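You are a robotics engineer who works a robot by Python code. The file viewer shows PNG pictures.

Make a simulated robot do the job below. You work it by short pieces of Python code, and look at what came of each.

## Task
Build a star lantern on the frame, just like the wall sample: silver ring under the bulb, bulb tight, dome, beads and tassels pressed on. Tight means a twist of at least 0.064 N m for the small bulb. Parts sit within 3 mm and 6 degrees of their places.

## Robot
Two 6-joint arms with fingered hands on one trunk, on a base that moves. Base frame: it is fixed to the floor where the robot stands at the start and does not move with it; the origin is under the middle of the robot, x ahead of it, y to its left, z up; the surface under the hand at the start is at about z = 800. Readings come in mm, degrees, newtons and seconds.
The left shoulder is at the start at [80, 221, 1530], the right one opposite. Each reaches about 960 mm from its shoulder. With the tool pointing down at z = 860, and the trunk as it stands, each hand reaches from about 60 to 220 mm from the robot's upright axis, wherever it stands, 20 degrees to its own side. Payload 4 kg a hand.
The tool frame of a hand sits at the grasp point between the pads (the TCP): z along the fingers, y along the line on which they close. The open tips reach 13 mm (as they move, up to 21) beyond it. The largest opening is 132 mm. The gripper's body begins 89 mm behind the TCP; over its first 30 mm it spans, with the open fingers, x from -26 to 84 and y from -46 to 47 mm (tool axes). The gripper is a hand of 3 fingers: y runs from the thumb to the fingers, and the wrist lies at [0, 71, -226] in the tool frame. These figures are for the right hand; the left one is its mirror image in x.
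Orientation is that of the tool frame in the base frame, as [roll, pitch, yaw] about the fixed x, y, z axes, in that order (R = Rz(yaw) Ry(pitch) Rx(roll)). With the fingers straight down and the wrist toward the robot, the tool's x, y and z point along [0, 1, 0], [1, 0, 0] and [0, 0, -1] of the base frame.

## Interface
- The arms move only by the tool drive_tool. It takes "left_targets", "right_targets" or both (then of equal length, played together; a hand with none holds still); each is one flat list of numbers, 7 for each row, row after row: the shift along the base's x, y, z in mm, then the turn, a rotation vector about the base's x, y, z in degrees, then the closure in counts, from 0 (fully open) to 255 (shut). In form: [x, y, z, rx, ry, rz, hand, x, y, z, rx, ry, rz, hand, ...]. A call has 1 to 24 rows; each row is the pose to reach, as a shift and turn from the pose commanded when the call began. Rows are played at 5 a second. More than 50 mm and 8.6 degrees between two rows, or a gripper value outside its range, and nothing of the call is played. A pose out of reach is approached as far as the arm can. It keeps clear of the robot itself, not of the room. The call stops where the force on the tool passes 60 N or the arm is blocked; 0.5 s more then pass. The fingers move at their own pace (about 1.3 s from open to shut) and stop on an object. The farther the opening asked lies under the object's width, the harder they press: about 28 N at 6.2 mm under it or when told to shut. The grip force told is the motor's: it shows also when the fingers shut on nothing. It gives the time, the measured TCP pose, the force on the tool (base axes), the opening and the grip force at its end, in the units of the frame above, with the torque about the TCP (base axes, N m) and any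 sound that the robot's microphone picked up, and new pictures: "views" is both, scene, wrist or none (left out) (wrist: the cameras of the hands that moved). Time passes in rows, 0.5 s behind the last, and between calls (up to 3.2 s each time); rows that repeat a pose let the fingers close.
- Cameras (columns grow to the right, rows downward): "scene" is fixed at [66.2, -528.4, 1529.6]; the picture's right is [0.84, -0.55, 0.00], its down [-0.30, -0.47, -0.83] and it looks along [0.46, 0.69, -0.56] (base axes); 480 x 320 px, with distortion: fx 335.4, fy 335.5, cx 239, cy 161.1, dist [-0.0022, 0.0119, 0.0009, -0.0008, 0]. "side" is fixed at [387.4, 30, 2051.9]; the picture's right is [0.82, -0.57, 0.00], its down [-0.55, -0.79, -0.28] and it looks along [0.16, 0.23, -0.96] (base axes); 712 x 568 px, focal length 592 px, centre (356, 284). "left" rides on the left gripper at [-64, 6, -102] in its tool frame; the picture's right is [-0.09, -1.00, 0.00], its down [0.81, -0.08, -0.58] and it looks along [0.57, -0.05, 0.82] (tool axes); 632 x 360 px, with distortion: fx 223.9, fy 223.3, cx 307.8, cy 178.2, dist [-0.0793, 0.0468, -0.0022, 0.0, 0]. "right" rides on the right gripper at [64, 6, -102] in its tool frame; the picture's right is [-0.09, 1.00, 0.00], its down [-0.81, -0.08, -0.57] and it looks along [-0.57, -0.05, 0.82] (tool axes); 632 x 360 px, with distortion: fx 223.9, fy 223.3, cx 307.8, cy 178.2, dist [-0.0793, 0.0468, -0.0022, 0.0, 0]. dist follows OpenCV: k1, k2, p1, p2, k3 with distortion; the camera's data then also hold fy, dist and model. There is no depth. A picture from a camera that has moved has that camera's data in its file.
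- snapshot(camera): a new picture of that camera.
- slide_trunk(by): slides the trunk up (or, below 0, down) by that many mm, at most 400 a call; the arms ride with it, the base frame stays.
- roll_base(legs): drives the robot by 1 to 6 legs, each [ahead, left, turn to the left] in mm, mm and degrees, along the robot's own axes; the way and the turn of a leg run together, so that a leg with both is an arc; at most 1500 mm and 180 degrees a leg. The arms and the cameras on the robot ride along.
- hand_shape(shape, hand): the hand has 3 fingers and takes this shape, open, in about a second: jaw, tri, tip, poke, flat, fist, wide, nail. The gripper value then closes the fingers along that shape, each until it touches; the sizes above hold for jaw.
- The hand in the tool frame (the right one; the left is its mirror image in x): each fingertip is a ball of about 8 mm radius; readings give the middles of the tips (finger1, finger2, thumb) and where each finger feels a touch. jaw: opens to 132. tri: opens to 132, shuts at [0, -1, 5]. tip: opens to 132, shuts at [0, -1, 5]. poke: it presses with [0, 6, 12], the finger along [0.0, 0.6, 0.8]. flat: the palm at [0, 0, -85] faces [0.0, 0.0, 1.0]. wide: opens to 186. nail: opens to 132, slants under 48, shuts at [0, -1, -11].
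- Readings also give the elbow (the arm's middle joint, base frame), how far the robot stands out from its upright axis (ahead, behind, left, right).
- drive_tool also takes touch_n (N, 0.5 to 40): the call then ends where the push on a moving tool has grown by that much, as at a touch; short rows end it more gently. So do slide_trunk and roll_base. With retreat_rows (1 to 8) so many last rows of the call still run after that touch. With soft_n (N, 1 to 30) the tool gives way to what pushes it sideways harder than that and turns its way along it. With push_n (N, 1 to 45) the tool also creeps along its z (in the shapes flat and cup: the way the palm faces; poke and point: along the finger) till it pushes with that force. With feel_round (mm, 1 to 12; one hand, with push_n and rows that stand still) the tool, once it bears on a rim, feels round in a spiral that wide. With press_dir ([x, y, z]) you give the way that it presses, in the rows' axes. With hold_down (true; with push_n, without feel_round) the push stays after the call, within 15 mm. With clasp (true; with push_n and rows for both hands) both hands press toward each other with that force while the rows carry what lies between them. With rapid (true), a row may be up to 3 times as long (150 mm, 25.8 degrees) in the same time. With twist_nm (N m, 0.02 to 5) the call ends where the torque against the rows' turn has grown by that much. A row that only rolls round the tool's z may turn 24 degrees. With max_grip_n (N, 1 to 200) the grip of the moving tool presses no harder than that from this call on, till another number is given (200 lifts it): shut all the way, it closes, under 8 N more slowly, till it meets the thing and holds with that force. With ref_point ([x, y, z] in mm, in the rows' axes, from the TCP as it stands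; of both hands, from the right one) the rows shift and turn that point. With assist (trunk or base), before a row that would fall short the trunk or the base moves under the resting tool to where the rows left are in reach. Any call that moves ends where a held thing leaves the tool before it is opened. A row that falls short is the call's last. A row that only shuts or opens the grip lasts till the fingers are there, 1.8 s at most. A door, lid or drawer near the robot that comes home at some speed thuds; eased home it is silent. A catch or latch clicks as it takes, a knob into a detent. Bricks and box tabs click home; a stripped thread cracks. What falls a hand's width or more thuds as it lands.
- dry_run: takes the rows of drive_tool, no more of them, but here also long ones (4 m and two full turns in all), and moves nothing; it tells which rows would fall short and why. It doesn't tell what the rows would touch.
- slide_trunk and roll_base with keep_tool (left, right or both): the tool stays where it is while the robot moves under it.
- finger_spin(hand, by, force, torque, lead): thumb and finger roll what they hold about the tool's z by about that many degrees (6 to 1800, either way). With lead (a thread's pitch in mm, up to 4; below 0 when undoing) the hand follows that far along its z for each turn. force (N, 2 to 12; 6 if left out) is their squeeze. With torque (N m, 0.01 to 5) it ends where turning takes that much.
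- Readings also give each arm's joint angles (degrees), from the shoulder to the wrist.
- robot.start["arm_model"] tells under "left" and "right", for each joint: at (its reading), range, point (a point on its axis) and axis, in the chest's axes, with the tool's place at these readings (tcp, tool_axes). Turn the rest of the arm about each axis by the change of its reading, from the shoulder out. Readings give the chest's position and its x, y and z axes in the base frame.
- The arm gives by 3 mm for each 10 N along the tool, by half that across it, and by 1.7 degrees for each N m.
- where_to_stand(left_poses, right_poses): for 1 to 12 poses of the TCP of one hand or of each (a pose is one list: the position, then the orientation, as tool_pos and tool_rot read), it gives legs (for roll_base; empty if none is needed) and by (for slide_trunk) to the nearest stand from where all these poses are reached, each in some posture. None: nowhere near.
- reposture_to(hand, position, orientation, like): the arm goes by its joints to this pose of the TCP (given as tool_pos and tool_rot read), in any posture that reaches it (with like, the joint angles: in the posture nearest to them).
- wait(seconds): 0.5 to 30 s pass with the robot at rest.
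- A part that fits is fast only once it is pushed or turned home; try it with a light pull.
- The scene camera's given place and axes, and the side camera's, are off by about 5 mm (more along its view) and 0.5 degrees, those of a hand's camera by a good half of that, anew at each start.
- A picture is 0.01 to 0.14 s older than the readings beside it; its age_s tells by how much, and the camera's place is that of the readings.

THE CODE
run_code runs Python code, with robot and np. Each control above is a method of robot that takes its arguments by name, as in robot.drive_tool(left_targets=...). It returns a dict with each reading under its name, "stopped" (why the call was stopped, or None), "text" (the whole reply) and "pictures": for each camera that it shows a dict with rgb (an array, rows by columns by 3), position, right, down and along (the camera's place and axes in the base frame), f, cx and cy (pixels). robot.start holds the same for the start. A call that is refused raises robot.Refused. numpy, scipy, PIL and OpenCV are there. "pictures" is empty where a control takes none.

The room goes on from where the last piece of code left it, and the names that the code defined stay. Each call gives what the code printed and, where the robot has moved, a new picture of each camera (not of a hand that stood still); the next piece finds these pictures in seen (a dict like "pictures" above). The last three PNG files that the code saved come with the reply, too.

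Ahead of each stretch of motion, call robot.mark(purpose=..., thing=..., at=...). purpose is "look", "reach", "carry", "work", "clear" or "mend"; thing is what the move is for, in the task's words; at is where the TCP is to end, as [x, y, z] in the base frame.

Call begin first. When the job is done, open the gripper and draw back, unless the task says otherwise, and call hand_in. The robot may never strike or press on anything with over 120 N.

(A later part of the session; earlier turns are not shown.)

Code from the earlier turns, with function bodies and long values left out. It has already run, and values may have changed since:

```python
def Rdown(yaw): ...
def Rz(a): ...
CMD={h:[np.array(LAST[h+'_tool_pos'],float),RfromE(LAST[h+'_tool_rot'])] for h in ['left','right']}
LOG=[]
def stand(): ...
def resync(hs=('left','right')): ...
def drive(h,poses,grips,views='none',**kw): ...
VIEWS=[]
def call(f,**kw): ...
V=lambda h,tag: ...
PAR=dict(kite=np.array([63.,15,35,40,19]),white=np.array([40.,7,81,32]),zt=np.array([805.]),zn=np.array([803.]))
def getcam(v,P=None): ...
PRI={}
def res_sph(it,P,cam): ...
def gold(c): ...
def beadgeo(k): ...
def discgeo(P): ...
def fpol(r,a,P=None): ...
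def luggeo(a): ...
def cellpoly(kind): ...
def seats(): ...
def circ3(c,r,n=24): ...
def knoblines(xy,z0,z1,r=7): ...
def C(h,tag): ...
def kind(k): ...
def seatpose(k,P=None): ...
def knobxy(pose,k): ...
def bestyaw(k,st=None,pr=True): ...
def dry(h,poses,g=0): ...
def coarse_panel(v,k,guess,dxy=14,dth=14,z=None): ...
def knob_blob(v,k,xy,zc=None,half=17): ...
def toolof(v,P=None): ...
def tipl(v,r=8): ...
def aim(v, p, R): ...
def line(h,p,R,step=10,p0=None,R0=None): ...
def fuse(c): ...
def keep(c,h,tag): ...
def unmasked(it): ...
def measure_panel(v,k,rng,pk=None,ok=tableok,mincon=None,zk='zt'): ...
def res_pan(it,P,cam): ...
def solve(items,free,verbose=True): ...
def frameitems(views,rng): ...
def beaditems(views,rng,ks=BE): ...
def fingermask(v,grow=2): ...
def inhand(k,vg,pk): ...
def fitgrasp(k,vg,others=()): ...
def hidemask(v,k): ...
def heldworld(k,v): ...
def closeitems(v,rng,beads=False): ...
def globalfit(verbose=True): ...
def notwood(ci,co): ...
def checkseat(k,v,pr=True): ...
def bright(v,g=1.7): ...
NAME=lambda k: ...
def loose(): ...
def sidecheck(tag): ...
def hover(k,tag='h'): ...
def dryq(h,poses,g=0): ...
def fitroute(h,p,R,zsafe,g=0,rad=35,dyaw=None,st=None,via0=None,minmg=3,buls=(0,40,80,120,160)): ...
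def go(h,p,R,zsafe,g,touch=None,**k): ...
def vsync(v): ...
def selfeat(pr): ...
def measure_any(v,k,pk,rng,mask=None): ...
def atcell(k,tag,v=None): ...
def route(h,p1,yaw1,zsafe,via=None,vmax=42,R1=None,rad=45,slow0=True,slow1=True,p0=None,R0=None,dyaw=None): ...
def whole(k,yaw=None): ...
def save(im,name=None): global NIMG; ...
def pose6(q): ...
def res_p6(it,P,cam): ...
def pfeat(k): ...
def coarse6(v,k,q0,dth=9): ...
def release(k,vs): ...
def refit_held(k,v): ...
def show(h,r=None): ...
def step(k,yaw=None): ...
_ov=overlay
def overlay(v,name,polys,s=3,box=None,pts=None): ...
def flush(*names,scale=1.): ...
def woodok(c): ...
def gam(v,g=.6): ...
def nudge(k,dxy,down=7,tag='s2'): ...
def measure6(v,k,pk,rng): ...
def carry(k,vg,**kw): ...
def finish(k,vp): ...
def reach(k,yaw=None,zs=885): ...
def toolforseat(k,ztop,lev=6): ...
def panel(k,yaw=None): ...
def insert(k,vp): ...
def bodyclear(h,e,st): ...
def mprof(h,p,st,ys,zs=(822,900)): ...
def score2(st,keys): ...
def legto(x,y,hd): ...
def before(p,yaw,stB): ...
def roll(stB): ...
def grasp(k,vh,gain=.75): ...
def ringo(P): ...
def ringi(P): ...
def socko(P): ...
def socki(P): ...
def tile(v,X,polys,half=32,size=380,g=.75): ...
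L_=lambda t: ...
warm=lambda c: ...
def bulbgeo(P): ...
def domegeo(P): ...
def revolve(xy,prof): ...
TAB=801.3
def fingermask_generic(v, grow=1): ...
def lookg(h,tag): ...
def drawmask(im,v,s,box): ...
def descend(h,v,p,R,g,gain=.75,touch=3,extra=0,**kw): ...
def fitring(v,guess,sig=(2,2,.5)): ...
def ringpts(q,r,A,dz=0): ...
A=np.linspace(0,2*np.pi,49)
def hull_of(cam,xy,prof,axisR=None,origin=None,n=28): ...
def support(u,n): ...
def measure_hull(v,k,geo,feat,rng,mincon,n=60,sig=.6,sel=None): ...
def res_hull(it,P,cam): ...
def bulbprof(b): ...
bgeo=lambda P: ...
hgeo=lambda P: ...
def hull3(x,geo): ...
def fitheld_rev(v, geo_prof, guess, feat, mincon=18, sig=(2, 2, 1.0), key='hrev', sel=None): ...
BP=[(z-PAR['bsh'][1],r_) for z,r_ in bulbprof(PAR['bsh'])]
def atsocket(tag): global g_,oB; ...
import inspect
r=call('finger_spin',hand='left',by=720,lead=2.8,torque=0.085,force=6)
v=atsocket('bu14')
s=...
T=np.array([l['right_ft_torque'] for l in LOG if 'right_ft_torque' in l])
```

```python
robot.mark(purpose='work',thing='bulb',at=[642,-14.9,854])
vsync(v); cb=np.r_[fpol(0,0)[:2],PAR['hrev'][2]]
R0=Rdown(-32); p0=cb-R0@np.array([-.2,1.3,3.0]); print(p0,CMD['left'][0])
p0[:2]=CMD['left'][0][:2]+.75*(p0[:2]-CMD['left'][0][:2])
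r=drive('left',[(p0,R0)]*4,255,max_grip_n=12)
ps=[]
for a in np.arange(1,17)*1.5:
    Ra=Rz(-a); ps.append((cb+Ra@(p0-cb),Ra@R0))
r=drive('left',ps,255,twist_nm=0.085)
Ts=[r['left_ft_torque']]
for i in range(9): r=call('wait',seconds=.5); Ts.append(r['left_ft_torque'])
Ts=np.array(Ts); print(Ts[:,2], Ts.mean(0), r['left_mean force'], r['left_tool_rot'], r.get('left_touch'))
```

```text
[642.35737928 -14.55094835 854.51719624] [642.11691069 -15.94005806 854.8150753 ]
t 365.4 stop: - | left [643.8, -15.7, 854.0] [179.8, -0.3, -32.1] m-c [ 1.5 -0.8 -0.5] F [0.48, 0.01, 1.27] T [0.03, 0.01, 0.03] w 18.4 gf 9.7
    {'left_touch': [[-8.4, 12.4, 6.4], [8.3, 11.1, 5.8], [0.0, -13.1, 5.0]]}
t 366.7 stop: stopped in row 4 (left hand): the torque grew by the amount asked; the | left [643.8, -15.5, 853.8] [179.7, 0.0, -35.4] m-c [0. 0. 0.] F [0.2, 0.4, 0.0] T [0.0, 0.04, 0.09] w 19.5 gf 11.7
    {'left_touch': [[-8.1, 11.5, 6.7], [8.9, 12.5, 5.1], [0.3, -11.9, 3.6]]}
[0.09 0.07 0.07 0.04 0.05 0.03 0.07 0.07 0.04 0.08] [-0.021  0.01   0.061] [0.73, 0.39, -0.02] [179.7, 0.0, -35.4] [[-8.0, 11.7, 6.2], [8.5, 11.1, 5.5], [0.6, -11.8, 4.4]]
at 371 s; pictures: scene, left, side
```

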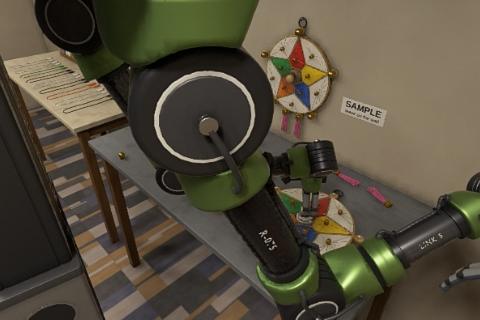

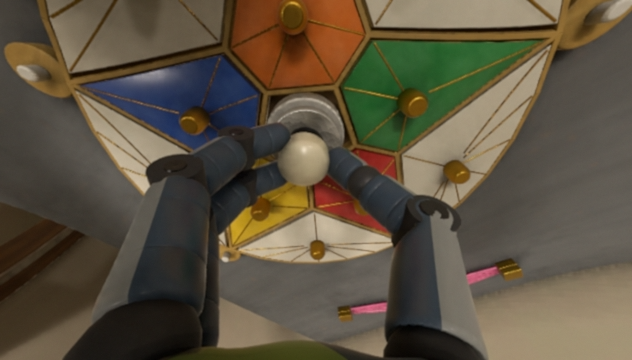

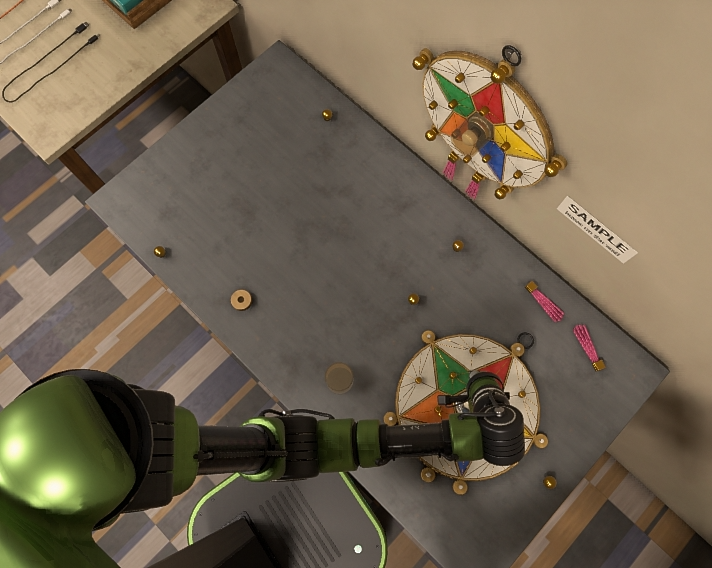

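```python
p0,R0=CMD['left']; cb=p0+R0@np.array([0,.3,3])
ps=[(cb+Rz(-a)@(p0-cb),Rz(-a)@R0) for a in (.8,1.6,2.2)]
r=drive('left',ps,255)
Ts=[r['left_ft_torque']]
for i in range(7): r=call('wait',seconds=.5); Ts.append(r['left_ft_torque'])
Ts=np.array(Ts); print(Ts[:,2], Ts.mean(0), r['left_mean force'], r['left_tool_rot'], r.get('left_touch'))
print([ (l.get('t'),k,l[k]) for l in LOG for k in l if 'sound' in k or 'heard' in k])
```

```text
t 372.1 stop: - | left [643.7, -15.4, 853.9] [179.8, 0.1, -37.0] m-c [-0.1  0.1  0.1] F [2.7, 0.0, 0.4] T [-0.05, -0.04, 0.16] w 19.5 gf 12.0
    {'left_touch': [[-8.2, 12.1, 6.2], [8.0, 12.3, 5.7], [-0.3, -11.8, 4.3]]}
[0.16 0.13 0.14 0.11 0.14 0.13 0.1  0.12] [-0.02    -0.02     0.12875] [2.7, -1.07, 1.16] [179.8, 0.1, -37.4] [[-7.9, 12.7, 6.1], [8.2, 10.9, 4.6], [-0.5, -13.7, 4.6]]
[]
at 376 s; pictures: scene, side
```

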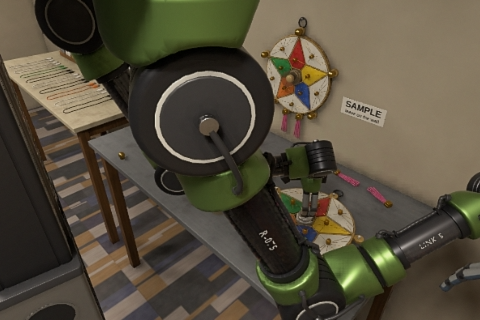

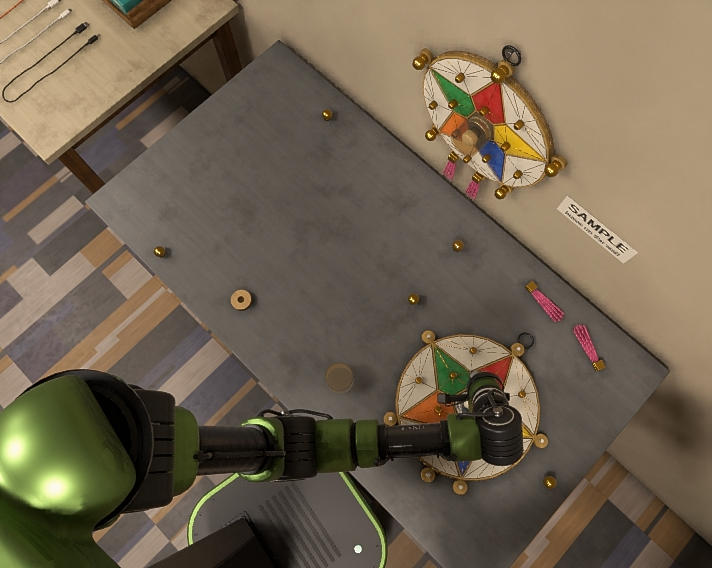

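```python
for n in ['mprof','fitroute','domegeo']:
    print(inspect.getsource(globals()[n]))
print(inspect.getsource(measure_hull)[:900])
ya=np.arange(-100,20,10)
print(ya); print(mprof('left',PAR['dome'][:2],stand(),ya,[841,900,930]))
Xd=np.r_[PAR['dome'][:2],830]
L=[]
for w in VIEWS if not hasattr(VIEWS,'keys') else VIEWS.values():
    cam=getcam(w)
    d=(Xd-cam.p)@cam.R[2]
    if d<30: continue
    n=(cam.R@(Xd-cam.p)); 
    if np.hypot(n[0],n[1])/n[2]>1.3: continue
    u=cam.proj(Xd)[0]
    if 20<u[0]<612 and 20<u[1]<330: L.append((np.linalg.norm(Xd-cam.p),w))
L.sort(key=lambda a:a[0]); print([(round(a),w['h'],w['tag']) for a,w in L])
ims=[tile(w,Xd,[],half=55,size=380) for a,w in L[:10]]
while len(ims)<10: ims.append(ims[0]*0)
save(np.vstack([np.hstack(ims[:5]),np.hstack(ims[5:])]),'a.png')
```

```text
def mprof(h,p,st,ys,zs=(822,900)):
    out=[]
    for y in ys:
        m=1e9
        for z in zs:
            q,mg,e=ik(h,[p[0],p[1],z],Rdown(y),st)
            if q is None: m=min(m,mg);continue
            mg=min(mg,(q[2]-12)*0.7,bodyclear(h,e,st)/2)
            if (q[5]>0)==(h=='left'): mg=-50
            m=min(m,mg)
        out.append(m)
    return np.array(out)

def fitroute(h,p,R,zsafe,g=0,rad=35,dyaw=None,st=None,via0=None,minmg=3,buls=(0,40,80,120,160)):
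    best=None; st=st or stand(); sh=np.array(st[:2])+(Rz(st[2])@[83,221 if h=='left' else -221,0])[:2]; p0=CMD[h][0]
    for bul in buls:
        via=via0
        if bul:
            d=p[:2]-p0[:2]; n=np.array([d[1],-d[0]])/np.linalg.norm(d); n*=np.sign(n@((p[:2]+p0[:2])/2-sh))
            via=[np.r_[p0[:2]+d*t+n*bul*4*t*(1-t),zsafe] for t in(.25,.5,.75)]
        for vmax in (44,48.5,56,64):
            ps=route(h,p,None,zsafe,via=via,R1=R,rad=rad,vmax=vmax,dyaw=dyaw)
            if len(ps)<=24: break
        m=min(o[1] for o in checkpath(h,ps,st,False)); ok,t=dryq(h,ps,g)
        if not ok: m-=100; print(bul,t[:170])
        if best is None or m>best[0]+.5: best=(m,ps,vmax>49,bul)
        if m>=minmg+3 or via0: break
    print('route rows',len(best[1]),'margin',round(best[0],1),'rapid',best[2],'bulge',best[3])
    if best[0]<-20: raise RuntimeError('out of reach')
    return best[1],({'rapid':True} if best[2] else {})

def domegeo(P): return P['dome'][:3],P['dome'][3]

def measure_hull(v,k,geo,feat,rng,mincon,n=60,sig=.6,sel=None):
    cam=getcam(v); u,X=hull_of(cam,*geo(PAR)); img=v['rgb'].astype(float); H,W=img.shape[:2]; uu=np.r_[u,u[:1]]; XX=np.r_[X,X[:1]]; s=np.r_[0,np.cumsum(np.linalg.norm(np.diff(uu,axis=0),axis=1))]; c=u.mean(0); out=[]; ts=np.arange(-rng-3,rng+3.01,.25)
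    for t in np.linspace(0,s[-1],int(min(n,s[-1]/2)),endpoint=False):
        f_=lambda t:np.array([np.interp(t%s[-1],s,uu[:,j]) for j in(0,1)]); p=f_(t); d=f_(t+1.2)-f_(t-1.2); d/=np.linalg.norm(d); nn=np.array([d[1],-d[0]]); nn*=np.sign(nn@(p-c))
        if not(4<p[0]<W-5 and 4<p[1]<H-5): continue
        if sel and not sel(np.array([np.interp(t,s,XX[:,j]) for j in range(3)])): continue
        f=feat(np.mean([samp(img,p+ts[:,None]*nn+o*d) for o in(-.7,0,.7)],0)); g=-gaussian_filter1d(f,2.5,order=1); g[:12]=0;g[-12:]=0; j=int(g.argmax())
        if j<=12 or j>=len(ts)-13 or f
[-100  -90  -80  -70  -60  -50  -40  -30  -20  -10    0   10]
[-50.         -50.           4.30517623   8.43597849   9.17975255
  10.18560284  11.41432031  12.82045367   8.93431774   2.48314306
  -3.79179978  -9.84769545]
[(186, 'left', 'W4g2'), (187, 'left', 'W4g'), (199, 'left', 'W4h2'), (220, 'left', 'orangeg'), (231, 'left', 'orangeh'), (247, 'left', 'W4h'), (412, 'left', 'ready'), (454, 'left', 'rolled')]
at 376 s; pictures: a.png
```

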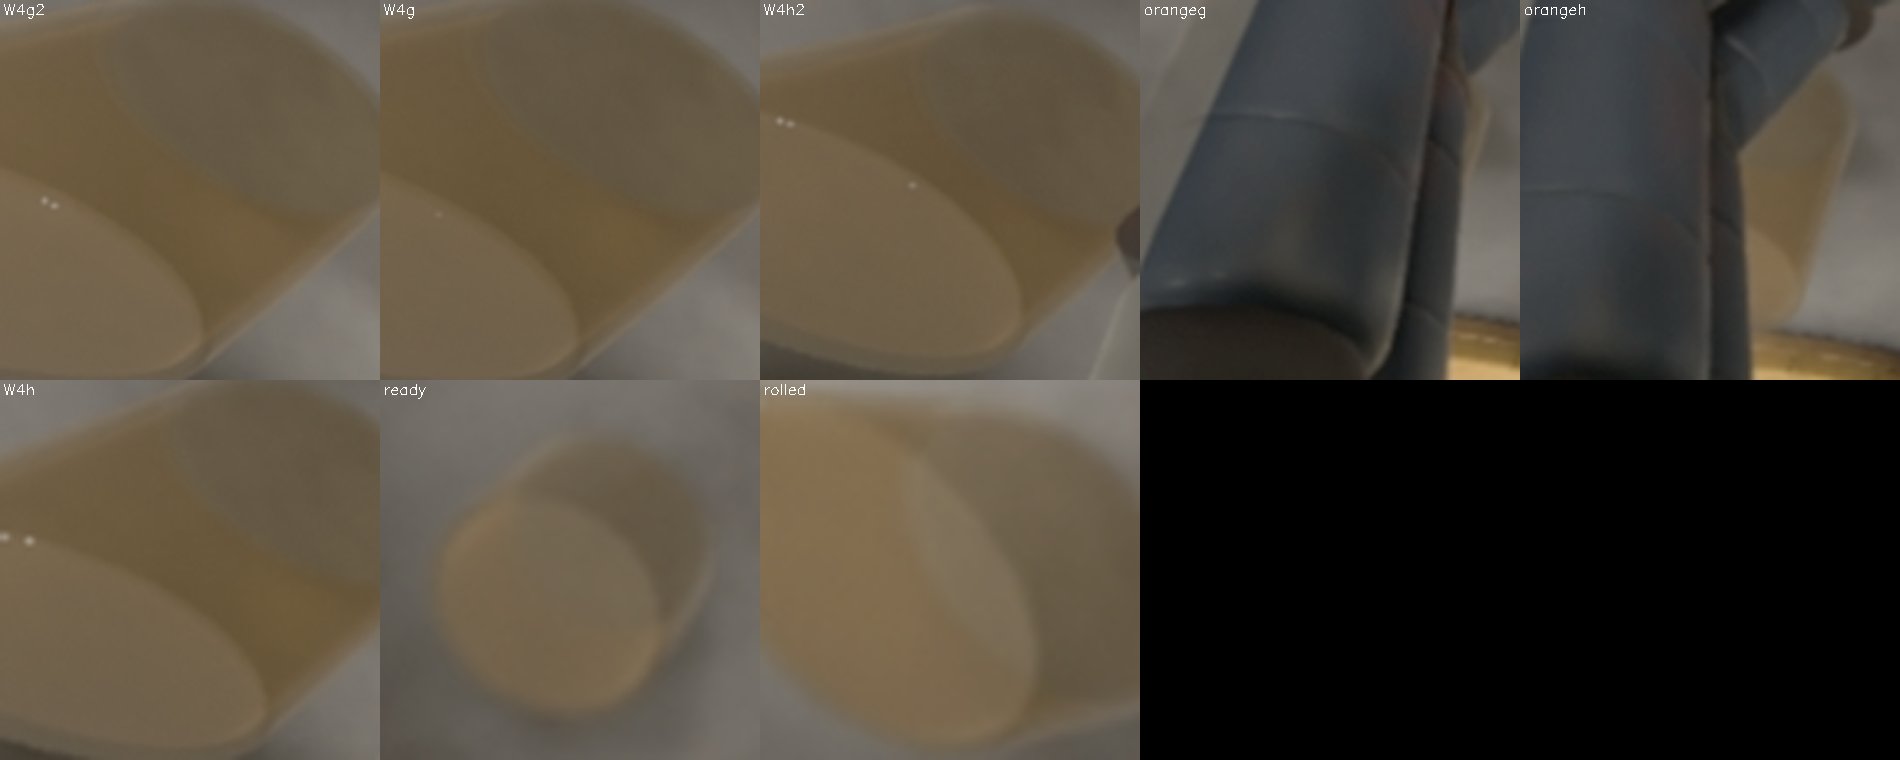

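```python
p,R=CMD['left']
robot.mark(purpose='clear',thing='bulb',at=list(p+[0,0,32]))
r=drive('left',[(p,R),(p+[0,0,8],R),(p+[0,0,32],R)],[172,172,165])
v=atsocket('bu15')
ph=np.r_[PAR['dome'][:2],884.]
robot.mark(purpose='reach',thing='dome',at=[454.7,178.6,841])
r=go('left',ph,Rdown(-40),905,[140,115,90])
v=lookg('left','domeh')
dgeo=lambda P:(np.r_[P['dome'][:2],0],[(TAB,P['dome'][3]),(P['dome'][2],P['dome'][3])])
A=np.linspace(0,2*np.pi,49)
def cyl(c,r,z0,z1): return [np.c_[c[0]+r*np.cos(A),c[1]+r*np.sin(A),np.full(49,z)] for z in (z0,z1)]
save(np.hstack([tile(v,Xd,[],half=60,size=700),tile(v,Xd,cyl(PAR['dome'],29,TAB,853.4),half=60,size=700)]),'a.png')
```

```text
t 377.7 stop: - | left [642.3, -14.7, 885.5] [179.7, 0.1, -37.5] m-c [-1.5  0.8 -0.3] F [0.1, -1.2, -0.2] T [0.0, -0.05, -0.03] w 46.3 gf 0.1
Traceback (most recent call last):
  File "code93", line 4, in <module>
    v=atsocket('bu15')
  File "code77", line 6, in atsocket
    tp,tR=toolof(v); oB,g_=fitheld_rev(v,BP,tp+tR@oB,lambda c:c[...,2]); v['err']=PAR['hrev']-socko(PAR)[0]; print('bulb - socket',np.round(v['err'],2),'tool-cmd',np.round(tp-CMD['left'][0],1)); return v
                           ~~~~~~~~~~~^^^^^^^^^^^^^^^^^^^^^^^^^^^^^^^^^
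  File "code76", line 7, in fitheld_rev
    tp,tR=toolof(v); o=tR.T@(PAR[key]-tp); print('in tool',np.round(o,2),len(m['uv']),'res',np.round(np.std(res_hull(m,PAR,getcam(v))),2)); return o,g
                                                                             ~^^^^^^
TypeError: 'NoneType' object is not subscriptable
at 378 s; pictures: scene, left, side
```

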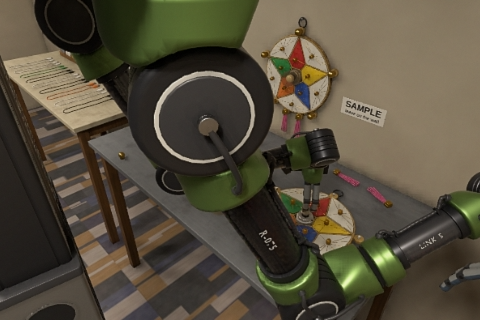

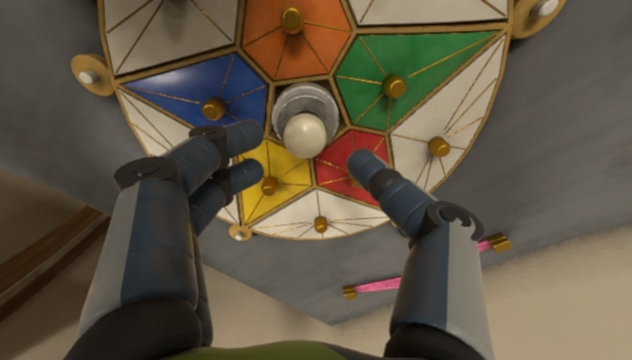

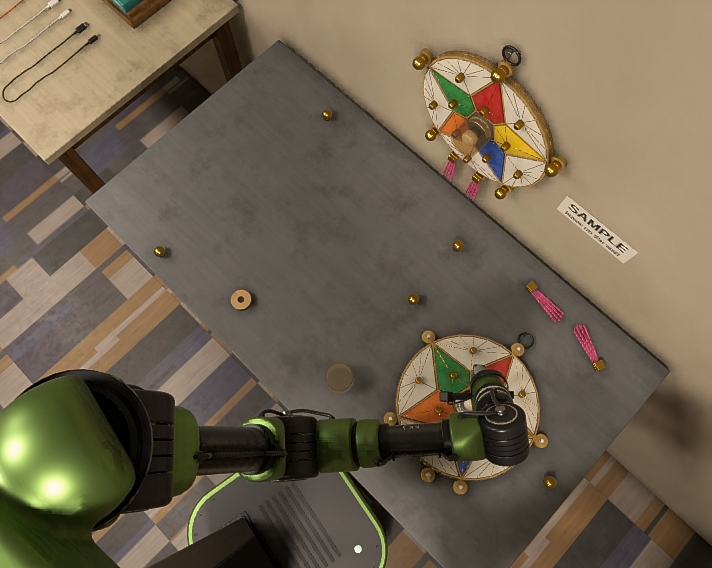

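```python
v=V('left','bu15'); _,_=fitheld_rev(v,BP,np.r_[fpol(0,0)[:2],851.5],lambda c:c[...,2]); print('bulb',PAR['hrev']); BULBC=PAR['hrev'].copy()
ph=np.r_[PAR['dome'][:2],884.]
robot.mark(purpose='reach',thing='dome',at=[454.7,178.6,841])
r=go('left',ph,Rdown(-40),900,[140,115,90])
v=lookg('left','domeh')
A=np.linspace(0,2*np.pi,49)
def cyl(c,r,z0,z1): return [np.c_[c[0]+r*np.cos(A),c[1]+r*np.sin(A),np.full(49,z)] for z in (z0,z1)]
save(np.hstack([tile(v,Xd,[],half=60,size=700),tile(v,Xd,cyl(PAR['dome'],29,TAB,853.4),half=60,size=700)]),'a.png')
```

```text
in tool [-0.48  0.84 33.9 ] 60 res 0.33
bulb [641.49627136 -15.23415105 851.58518932]
route rows 10 margin 15.6 rapid False bulge 0
t 380.1 stop: - | left [450.6, 180.6, 882.2] [179.9, -0.2, -39.9] m-c [-4.1  2.  -1.8] F [-0.4, -0.4, -0.8] T [0.04, 0.02, -0.01] w 85.6 gf 0.1
at 380 s; pictures: scene, left, side, a.png
```

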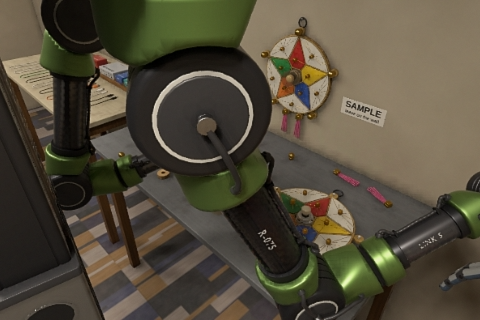

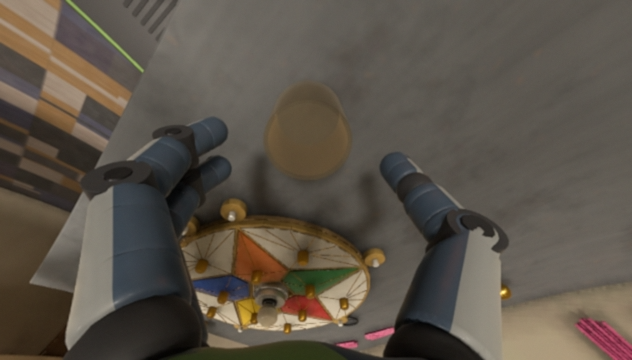

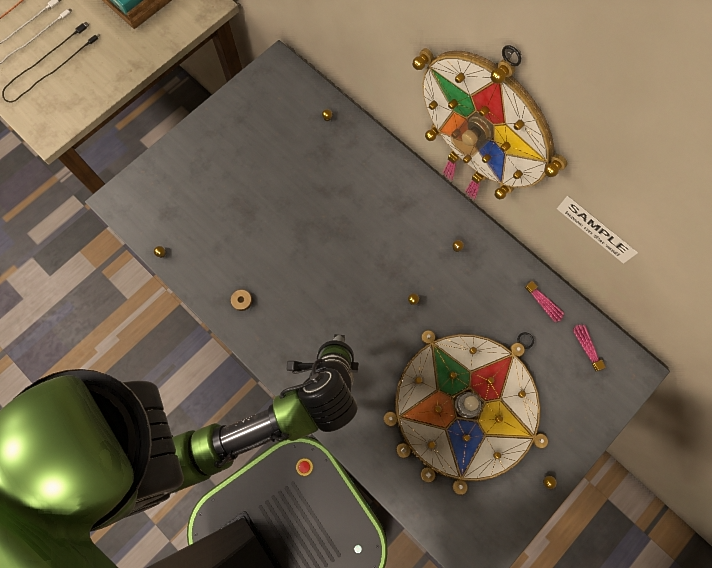

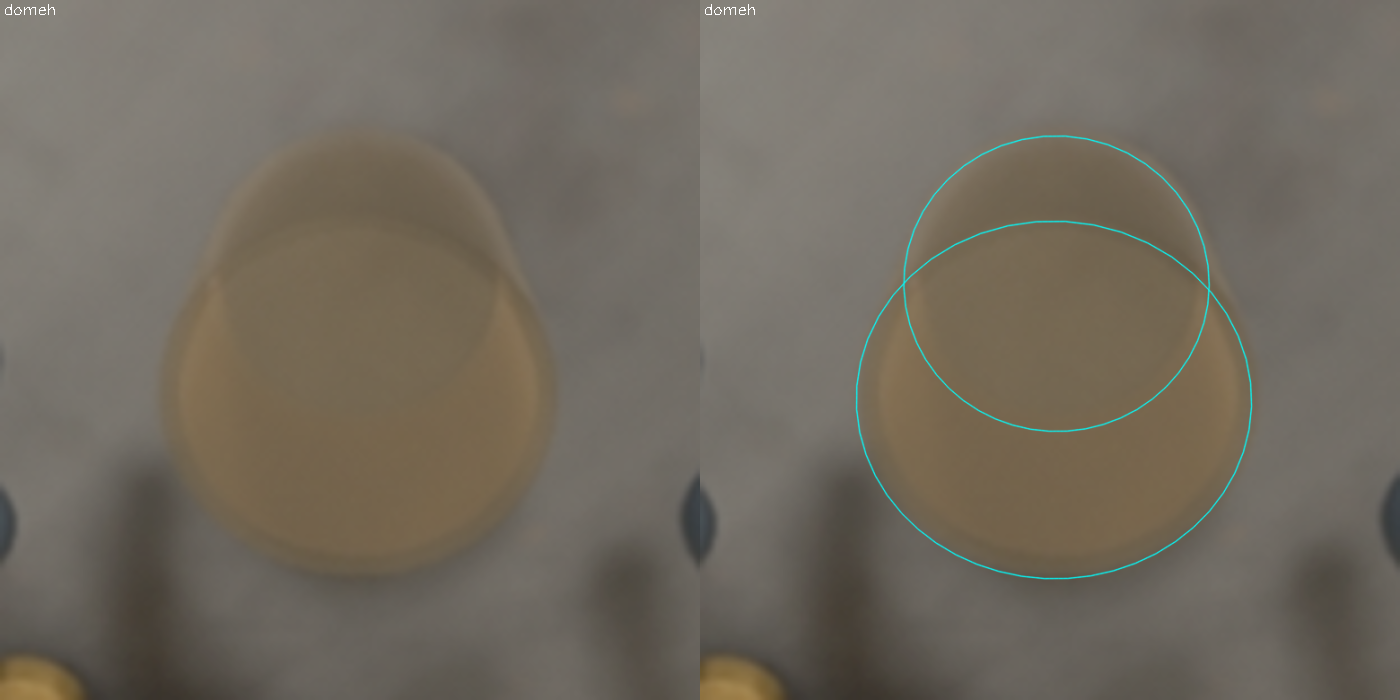

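```python
amber=lambda c:c[...,0]-c[...,2]
dgeo=lambda P:(np.r_[P['dome'][:2],0],[(TAB,P['dome'][3]),(P['dome'][2],P['dome'][3])])
for rng in (4,2.5): it=closeitems(v,rng); solve(it,['e_leftdomeh'],False)
print(PAR['e_leftdomeh'])
PRI['dome']=(PAR['dome'].copy(),np.array([3,3,2,1.]))
for rng in (3,2,1.5):
    m=measure_hull(v,'dome',dgeo,amber,rng,5,n=80); solve([m],['dome'],rng==1.5)
print(len(m['uv']))
tp,tR=toolof(v); print(tp, tR.T@(np.r_[PAR['dome'][:3]]-tp), CMD['left'][0])
cam=getcam(v); u=cam.proj(Xd)[0]; b=(int(u[0]-70),int(u[1]-70),int(u[0]+70),int(u[1]+70))
save(_ov(gam(v,.7),None,cyl(PAR['dome'],PAR['dome'][3],TAB,PAR['dome'][2]),6,b,m['uv']),'a.png')
```

```text
[-0.23540118 -0.4215849   0.81832853 -0.08736377 -0.01246666 -0.10294102]
dome [454.19 178.72 853.92  29.2 ] +- [0.23 0.17 0.67 0.18]
rms 0.32 n 84
80
[450.71343395 180.02587637 884.43509903] [ 3.38633745 -1.31524995 30.52148644] [454.7 178.6 884. ]
at 380 s; pictures: a.png
```

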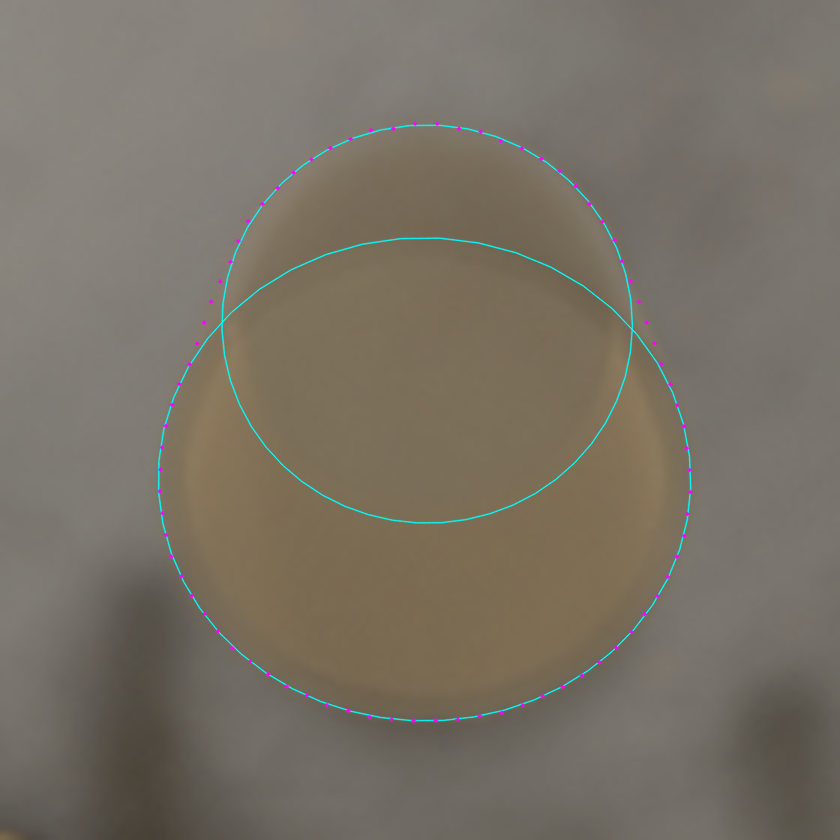

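```python
R=Rdown(-40); pg=np.r_[PAR['dome'][:2],840.]-R@np.array([0,1.,0])
r=descend('left',v,pg,R,[95,100,105,105],gain=.8,touch=3)
v=lookg('left','domed')
PAR['domed']=PAR['dome'].copy(); PRI['domed']=(PAR['dome'].copy(),np.array([3,3,.5,.1]))
dg2=lambda P:(np.r_[P['domed'][:2],0],[(TAB,P['domed'][3]),(P['domed'][2],P['domed'][3])])
for rng in (4,2,1.5):
    m=measure_hull(v,'domed',dg2,amber,rng,5,n=80); solve([m],['domed'],rng==1.5)
tp,tR=toolof(v); print(tp, tR.T@(np.r_[PAR['domed'][:3]]-tp), CMD['left'][0])
```

```text
t 382.4 stop: - | left [455.8, 179.9, 838.9] [-179.6, -0.1, -39.8] m-c [ 1.8  0.3 -1.1] F [-0.6, -0.6, -1.0] T [-0.05, -0.02, 0.0] w 78.1 gf 0.1
domed [454.69 180.01 853.43  29.1 ] +- [0.12 0.09 0.22 0.08]
rms 0.39 n 84
[456.1022722  179.15614321 839.50717998] [ -1.62306555   0.16666449 -13.92668574] [454.00784835 179.59637031 840.        ]
at 382 s; pictures: scene, left, side
```

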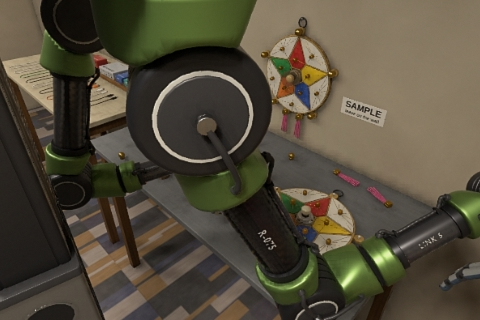

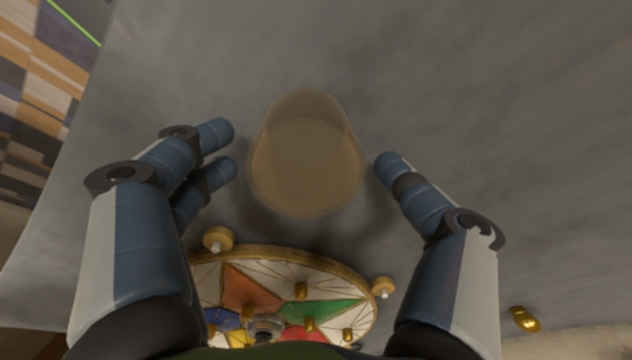

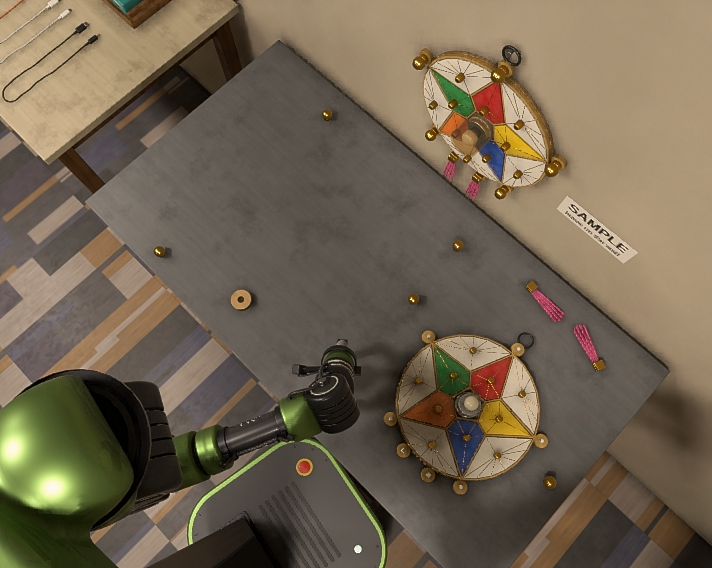

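```python
p,R=CMD['left']; p=p+.7*(R@np.array([-1.6,-.8,0]))
r=drive('left',[(p,R)]*5,[120,255,255,255,255],max_grip_n=18)
v=lookg('left','domeg')
for rng in (4,2,1.5):
    m=measure_hull(v,'domed',dg2,amber,rng,5,n=80); solve([m],['domed'],rng==1.5)
tp,tR=toolof(v); oD=tR.T@(np.r_[PAR['domed'][:3]]-tp); print(tp,oD, r['left_fingertips'])
```

```text
t 384.7 stop: - | left [455.9, 179.9, 838.8] [-179.6, -0.1, -39.8] m-c [ 2.4 -0.8 -1.2] F [0.25, -0.52, 0.14] T [-0.02, -0.01, 0.02] w 49.5 gf 17.7
    {'left_touch': [[-10.5, 29.0, 4.7], [8.4, 26.6, 4.9], [-1.2, -26.0, 3.5]]}
domed [453.95 179.13 853.91  29.2 ] +- [0.12 0.11 0.23 0.08]
rms 0.48 n 61
[456.20901238 179.20666979 839.41054994] [ -1.67394309   1.41979094 -14.50734091] [[-11.5, 34.0, 5.2], [12.0, 31.6, 4.6], [-0.2, -31.9, 3.4]]
at 385 s; pictures: scene, left, side
```

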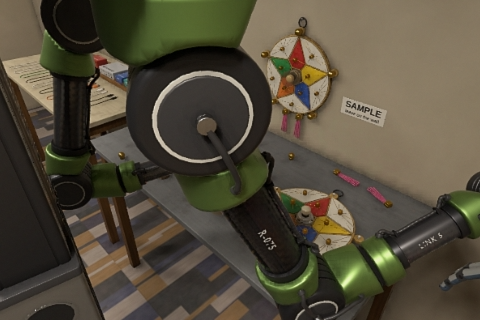

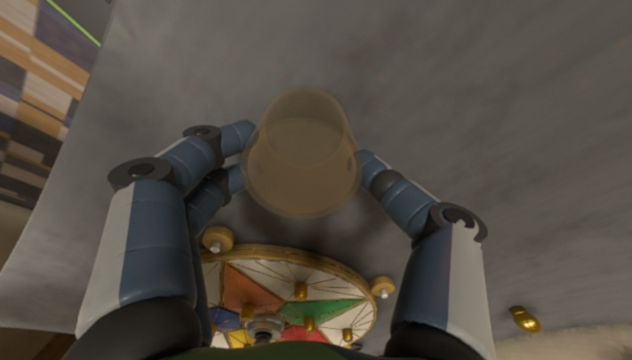

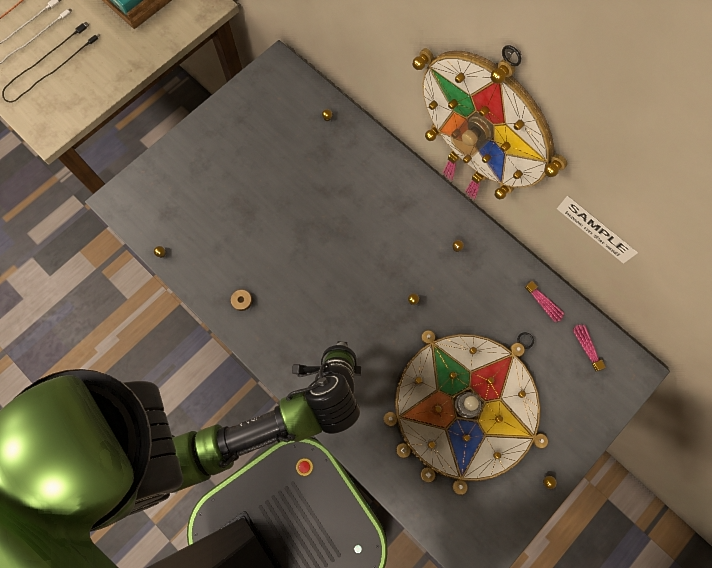

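```python
vsync(v); R=Rdown(-40); FC2=np.array(fpol(0,0)[:2])
ph=np.r_[FC2,0]-R@np.r_[oD[:2],0]; ph[2]=912
robot.mark(purpose='carry',thing='dome',at=[ph[0],ph[1],855])
r=go('left',ph,R,925,255,rad=30)
v=lookg('left','domep')
HD=853.9-TAB; RD=29.2
DP=[(0,RD),(HD,RD)]
for rng in (4,2.5,2): it=closeitems(v,rng); solve(it,['e_leftdomep'],False)
tp,tR=toolof(v); cD=tp+tR@(oD+[0,0,HD]); print(tp,cD)
save(np.hstack([tile(v,cD+[0,0,15],[],half=60,size=700),tile(v,cD+[0,0,15],cyl(cD,RD,cD[2],cD[2]+HD)+cyl(FC2,25.8,822,822),half=60,size=700)]),'a.png')
```

```text
route rows 11 margin 13.7 rapid False bulge 0
t 387.5 stop: - | left [643.6, -15.4, 914.7] [-180.0, 0.2, -40.3] m-c [-0.1  0.1  2.7] F [-0.1, 0.3, -1.2] T [0.0, -0.03, 0.01] w 49.6 gf 18.1
    {'left_touch': [[-11.1, 27.8, 4.8], [9.1, 27.2, 5.0], [-1.0, -25.4, 3.7]]}
[643.73004538 -15.24141769 914.36199861] [641.40916742 -15.10949459 876.27703189]
at 387 s; pictures: scene, left, side, a.png
```

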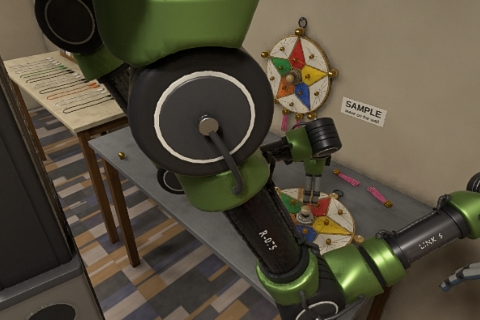

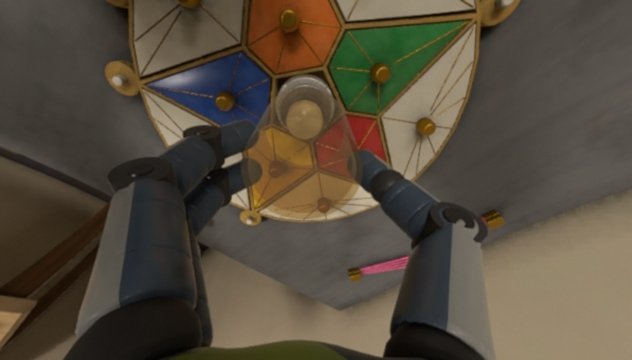

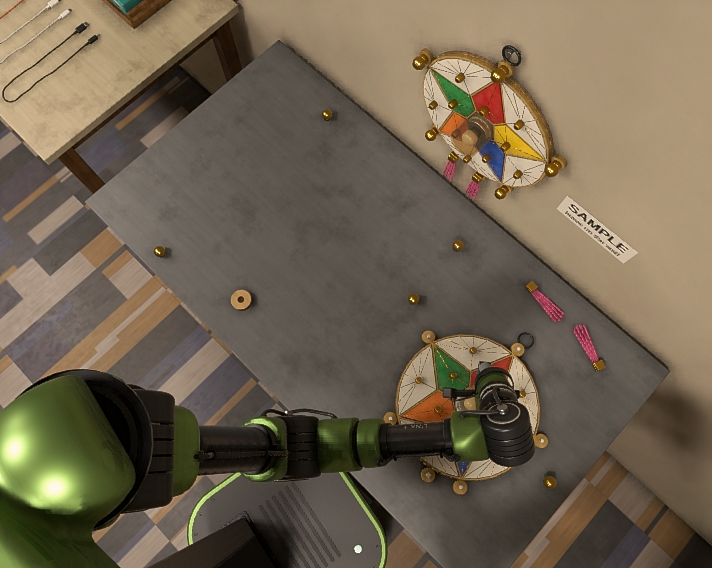

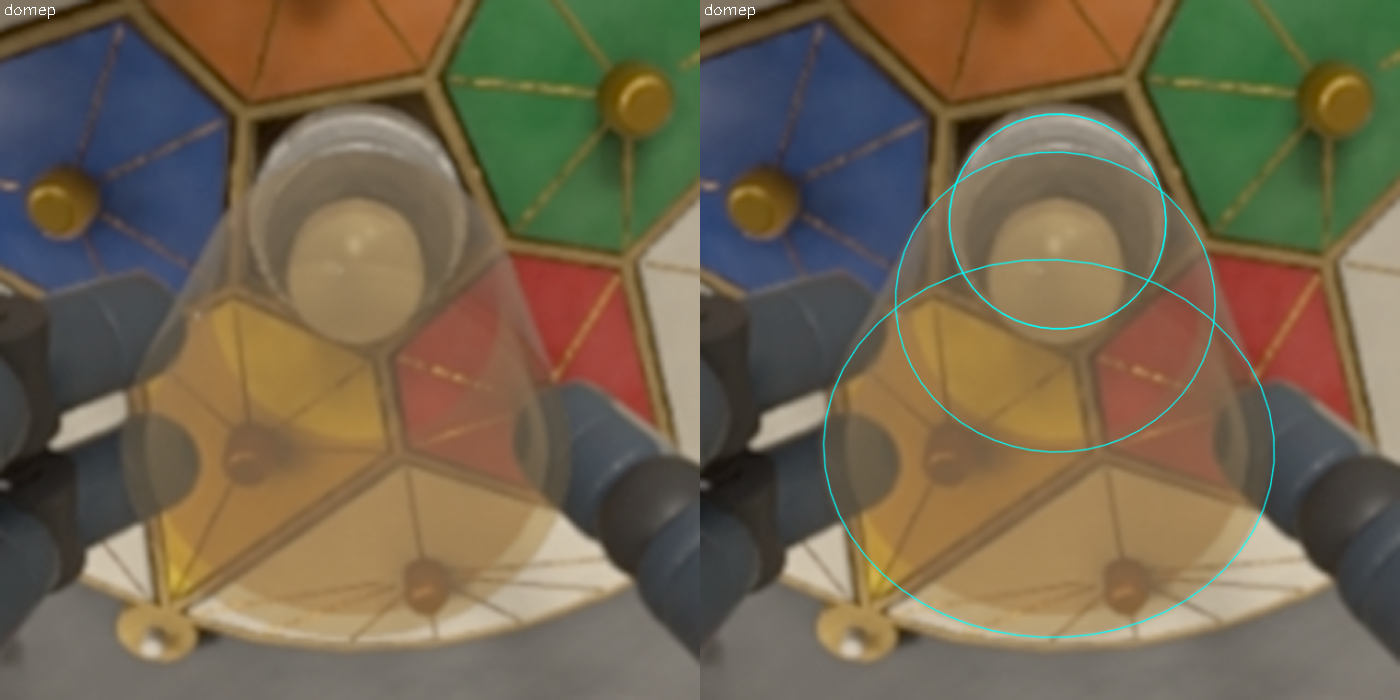

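```python
def domepose(v):
    tp,tR=toolof(v); return tp+tR@(oD+[0,0,HD])
tgt=tp+(np.r_[FC2,825.5]-cD)
r=descend('left',v,tgt,tR,255,gain=.8,touch=2.5)
v=lookg('left','domes')
for rng in (4,2.5,2): it=closeitems(v,rng); it=[i for i in it if i['k']!='disc']; solve(it,['e_leftdomes'],False)
tp,tR=toolof(v); cD=domepose(v); print(tp,cD-np.r_[FC2,822])
save(np.hstack([tile(v,cD+[0,0,15],[],half=50,size=700),tile(v,cD+[0,0,15],cyl(cD,RD,cD[2],cD[2]+HD)+cyl(FC2,25.8,822,822),half=50,size=700)]),'a.png')
```

```text
t 390.0 stop: - | left [643.2, -15.0, 861.8] [-180.0, 0.2, -40.3] m-c [-0.6  0.6 -1.8] F [-0.4, 0.5, -0.7] T [-0.01, 0.0, 0.01] w 49.2 gf 18.2
    {'left_touch': [[-11.1, 27.1, 5.0], [9.8, 26.5, 4.7], [-0.6, -26.8, 3.2]]}
[643.34328513 -15.25970606 862.37583949] [-0.44467797  0.39543967  2.2888727 ]
at 390 s; pictures: scene, left, side, a.png
```

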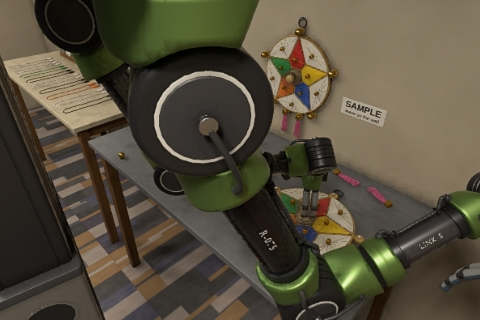

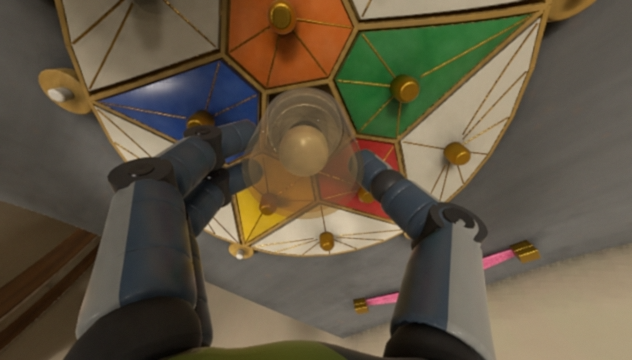

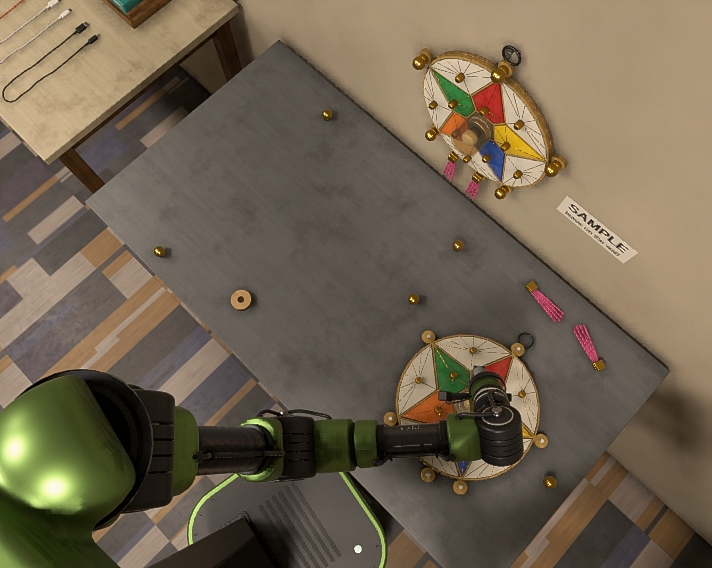

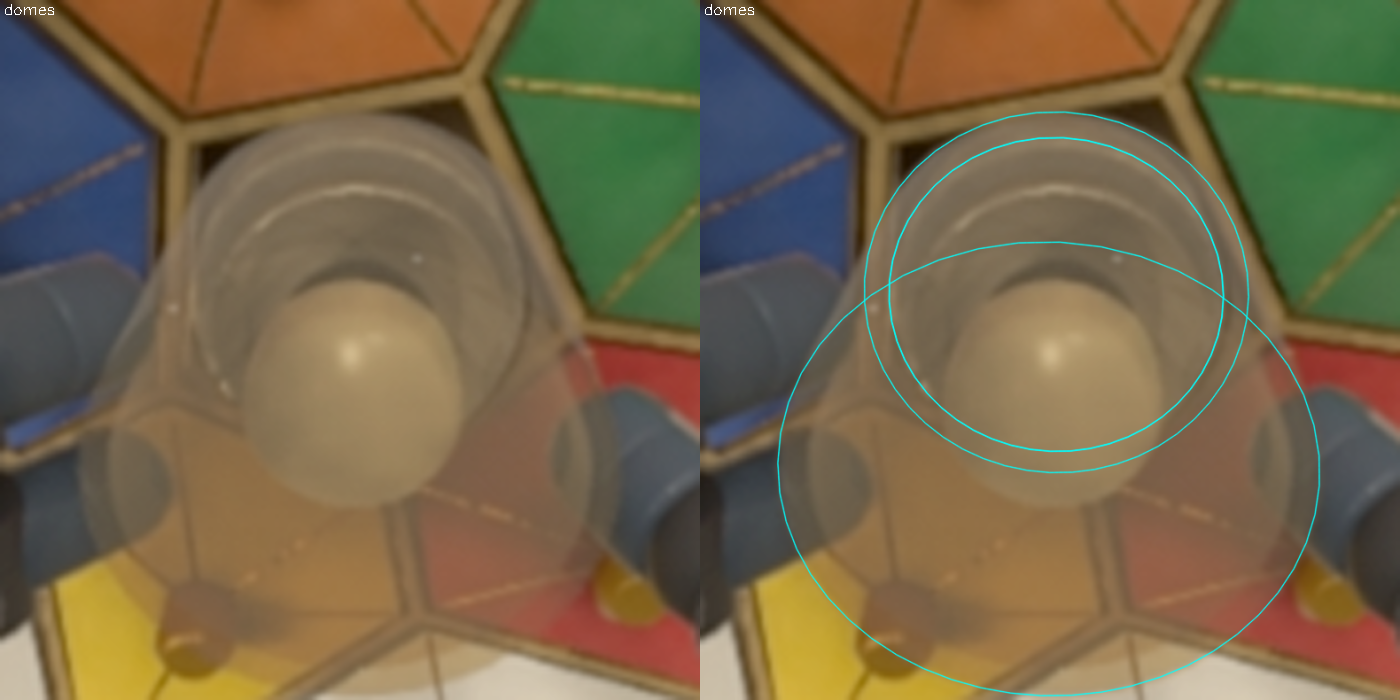

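```python
def atdome(tag,show_=True):
    global v,cD,tp,tR
    v=lookg('left',tag)
    for rng in (4,2.5,2): it=closeitems(v,rng); it=[i for i in it if i['k']!='disc']; solve(it,['e_left'+tag],False)
    tp,tR=toolof(v); cD=domepose(v); print('tool',np.round(tp,1),'rim - collar top',np.round(cD-np.r_[FC2,822],2))
    if show_: save(np.hstack([tile(v,cD+[0,0,15],[],half=52,size=700),tile(v,cD+[0,0,15],cyl(cD,RD,cD[2],cD[2]+HD)+cyl(FC2,25.8,822,822),half=52,size=700)]),'a.png')
vsync(v); p,R=CMD['left']; p=p+[.4,-.35,0]
robot.mark(purpose='work',thing='dome',at=[p[0],p[1],854])
r=drive('left',[(p-[0,0,z],R) for z in np.arange(1,11)*1.1],255,touch_n=4)
atdome('domes2')
```

```text
t 392.4 stop: stopped in row 9 (left hand): the force on the tool changed by as much | left [644.0, -16.1, 854.2] [-180.0, 0.2, -40.3] m-c [0. 0. 0.] F [-0.2, -0.2, -0.7] T [-0.02, 0.05, -0.01] w 49.2 gf 18.0
    {'left_touch': [[-11.2, 28.7, 5.3], [8.9, 26.6, 4.8], [-0.9, -26.3, 3.9]], 'heard': 'snap'}
tool [643.9 -15.9 855.2] rim - collar top [ 0.07 -0.27 -4.91]
at 392 s; pictures: scene, left, side, a.png
```

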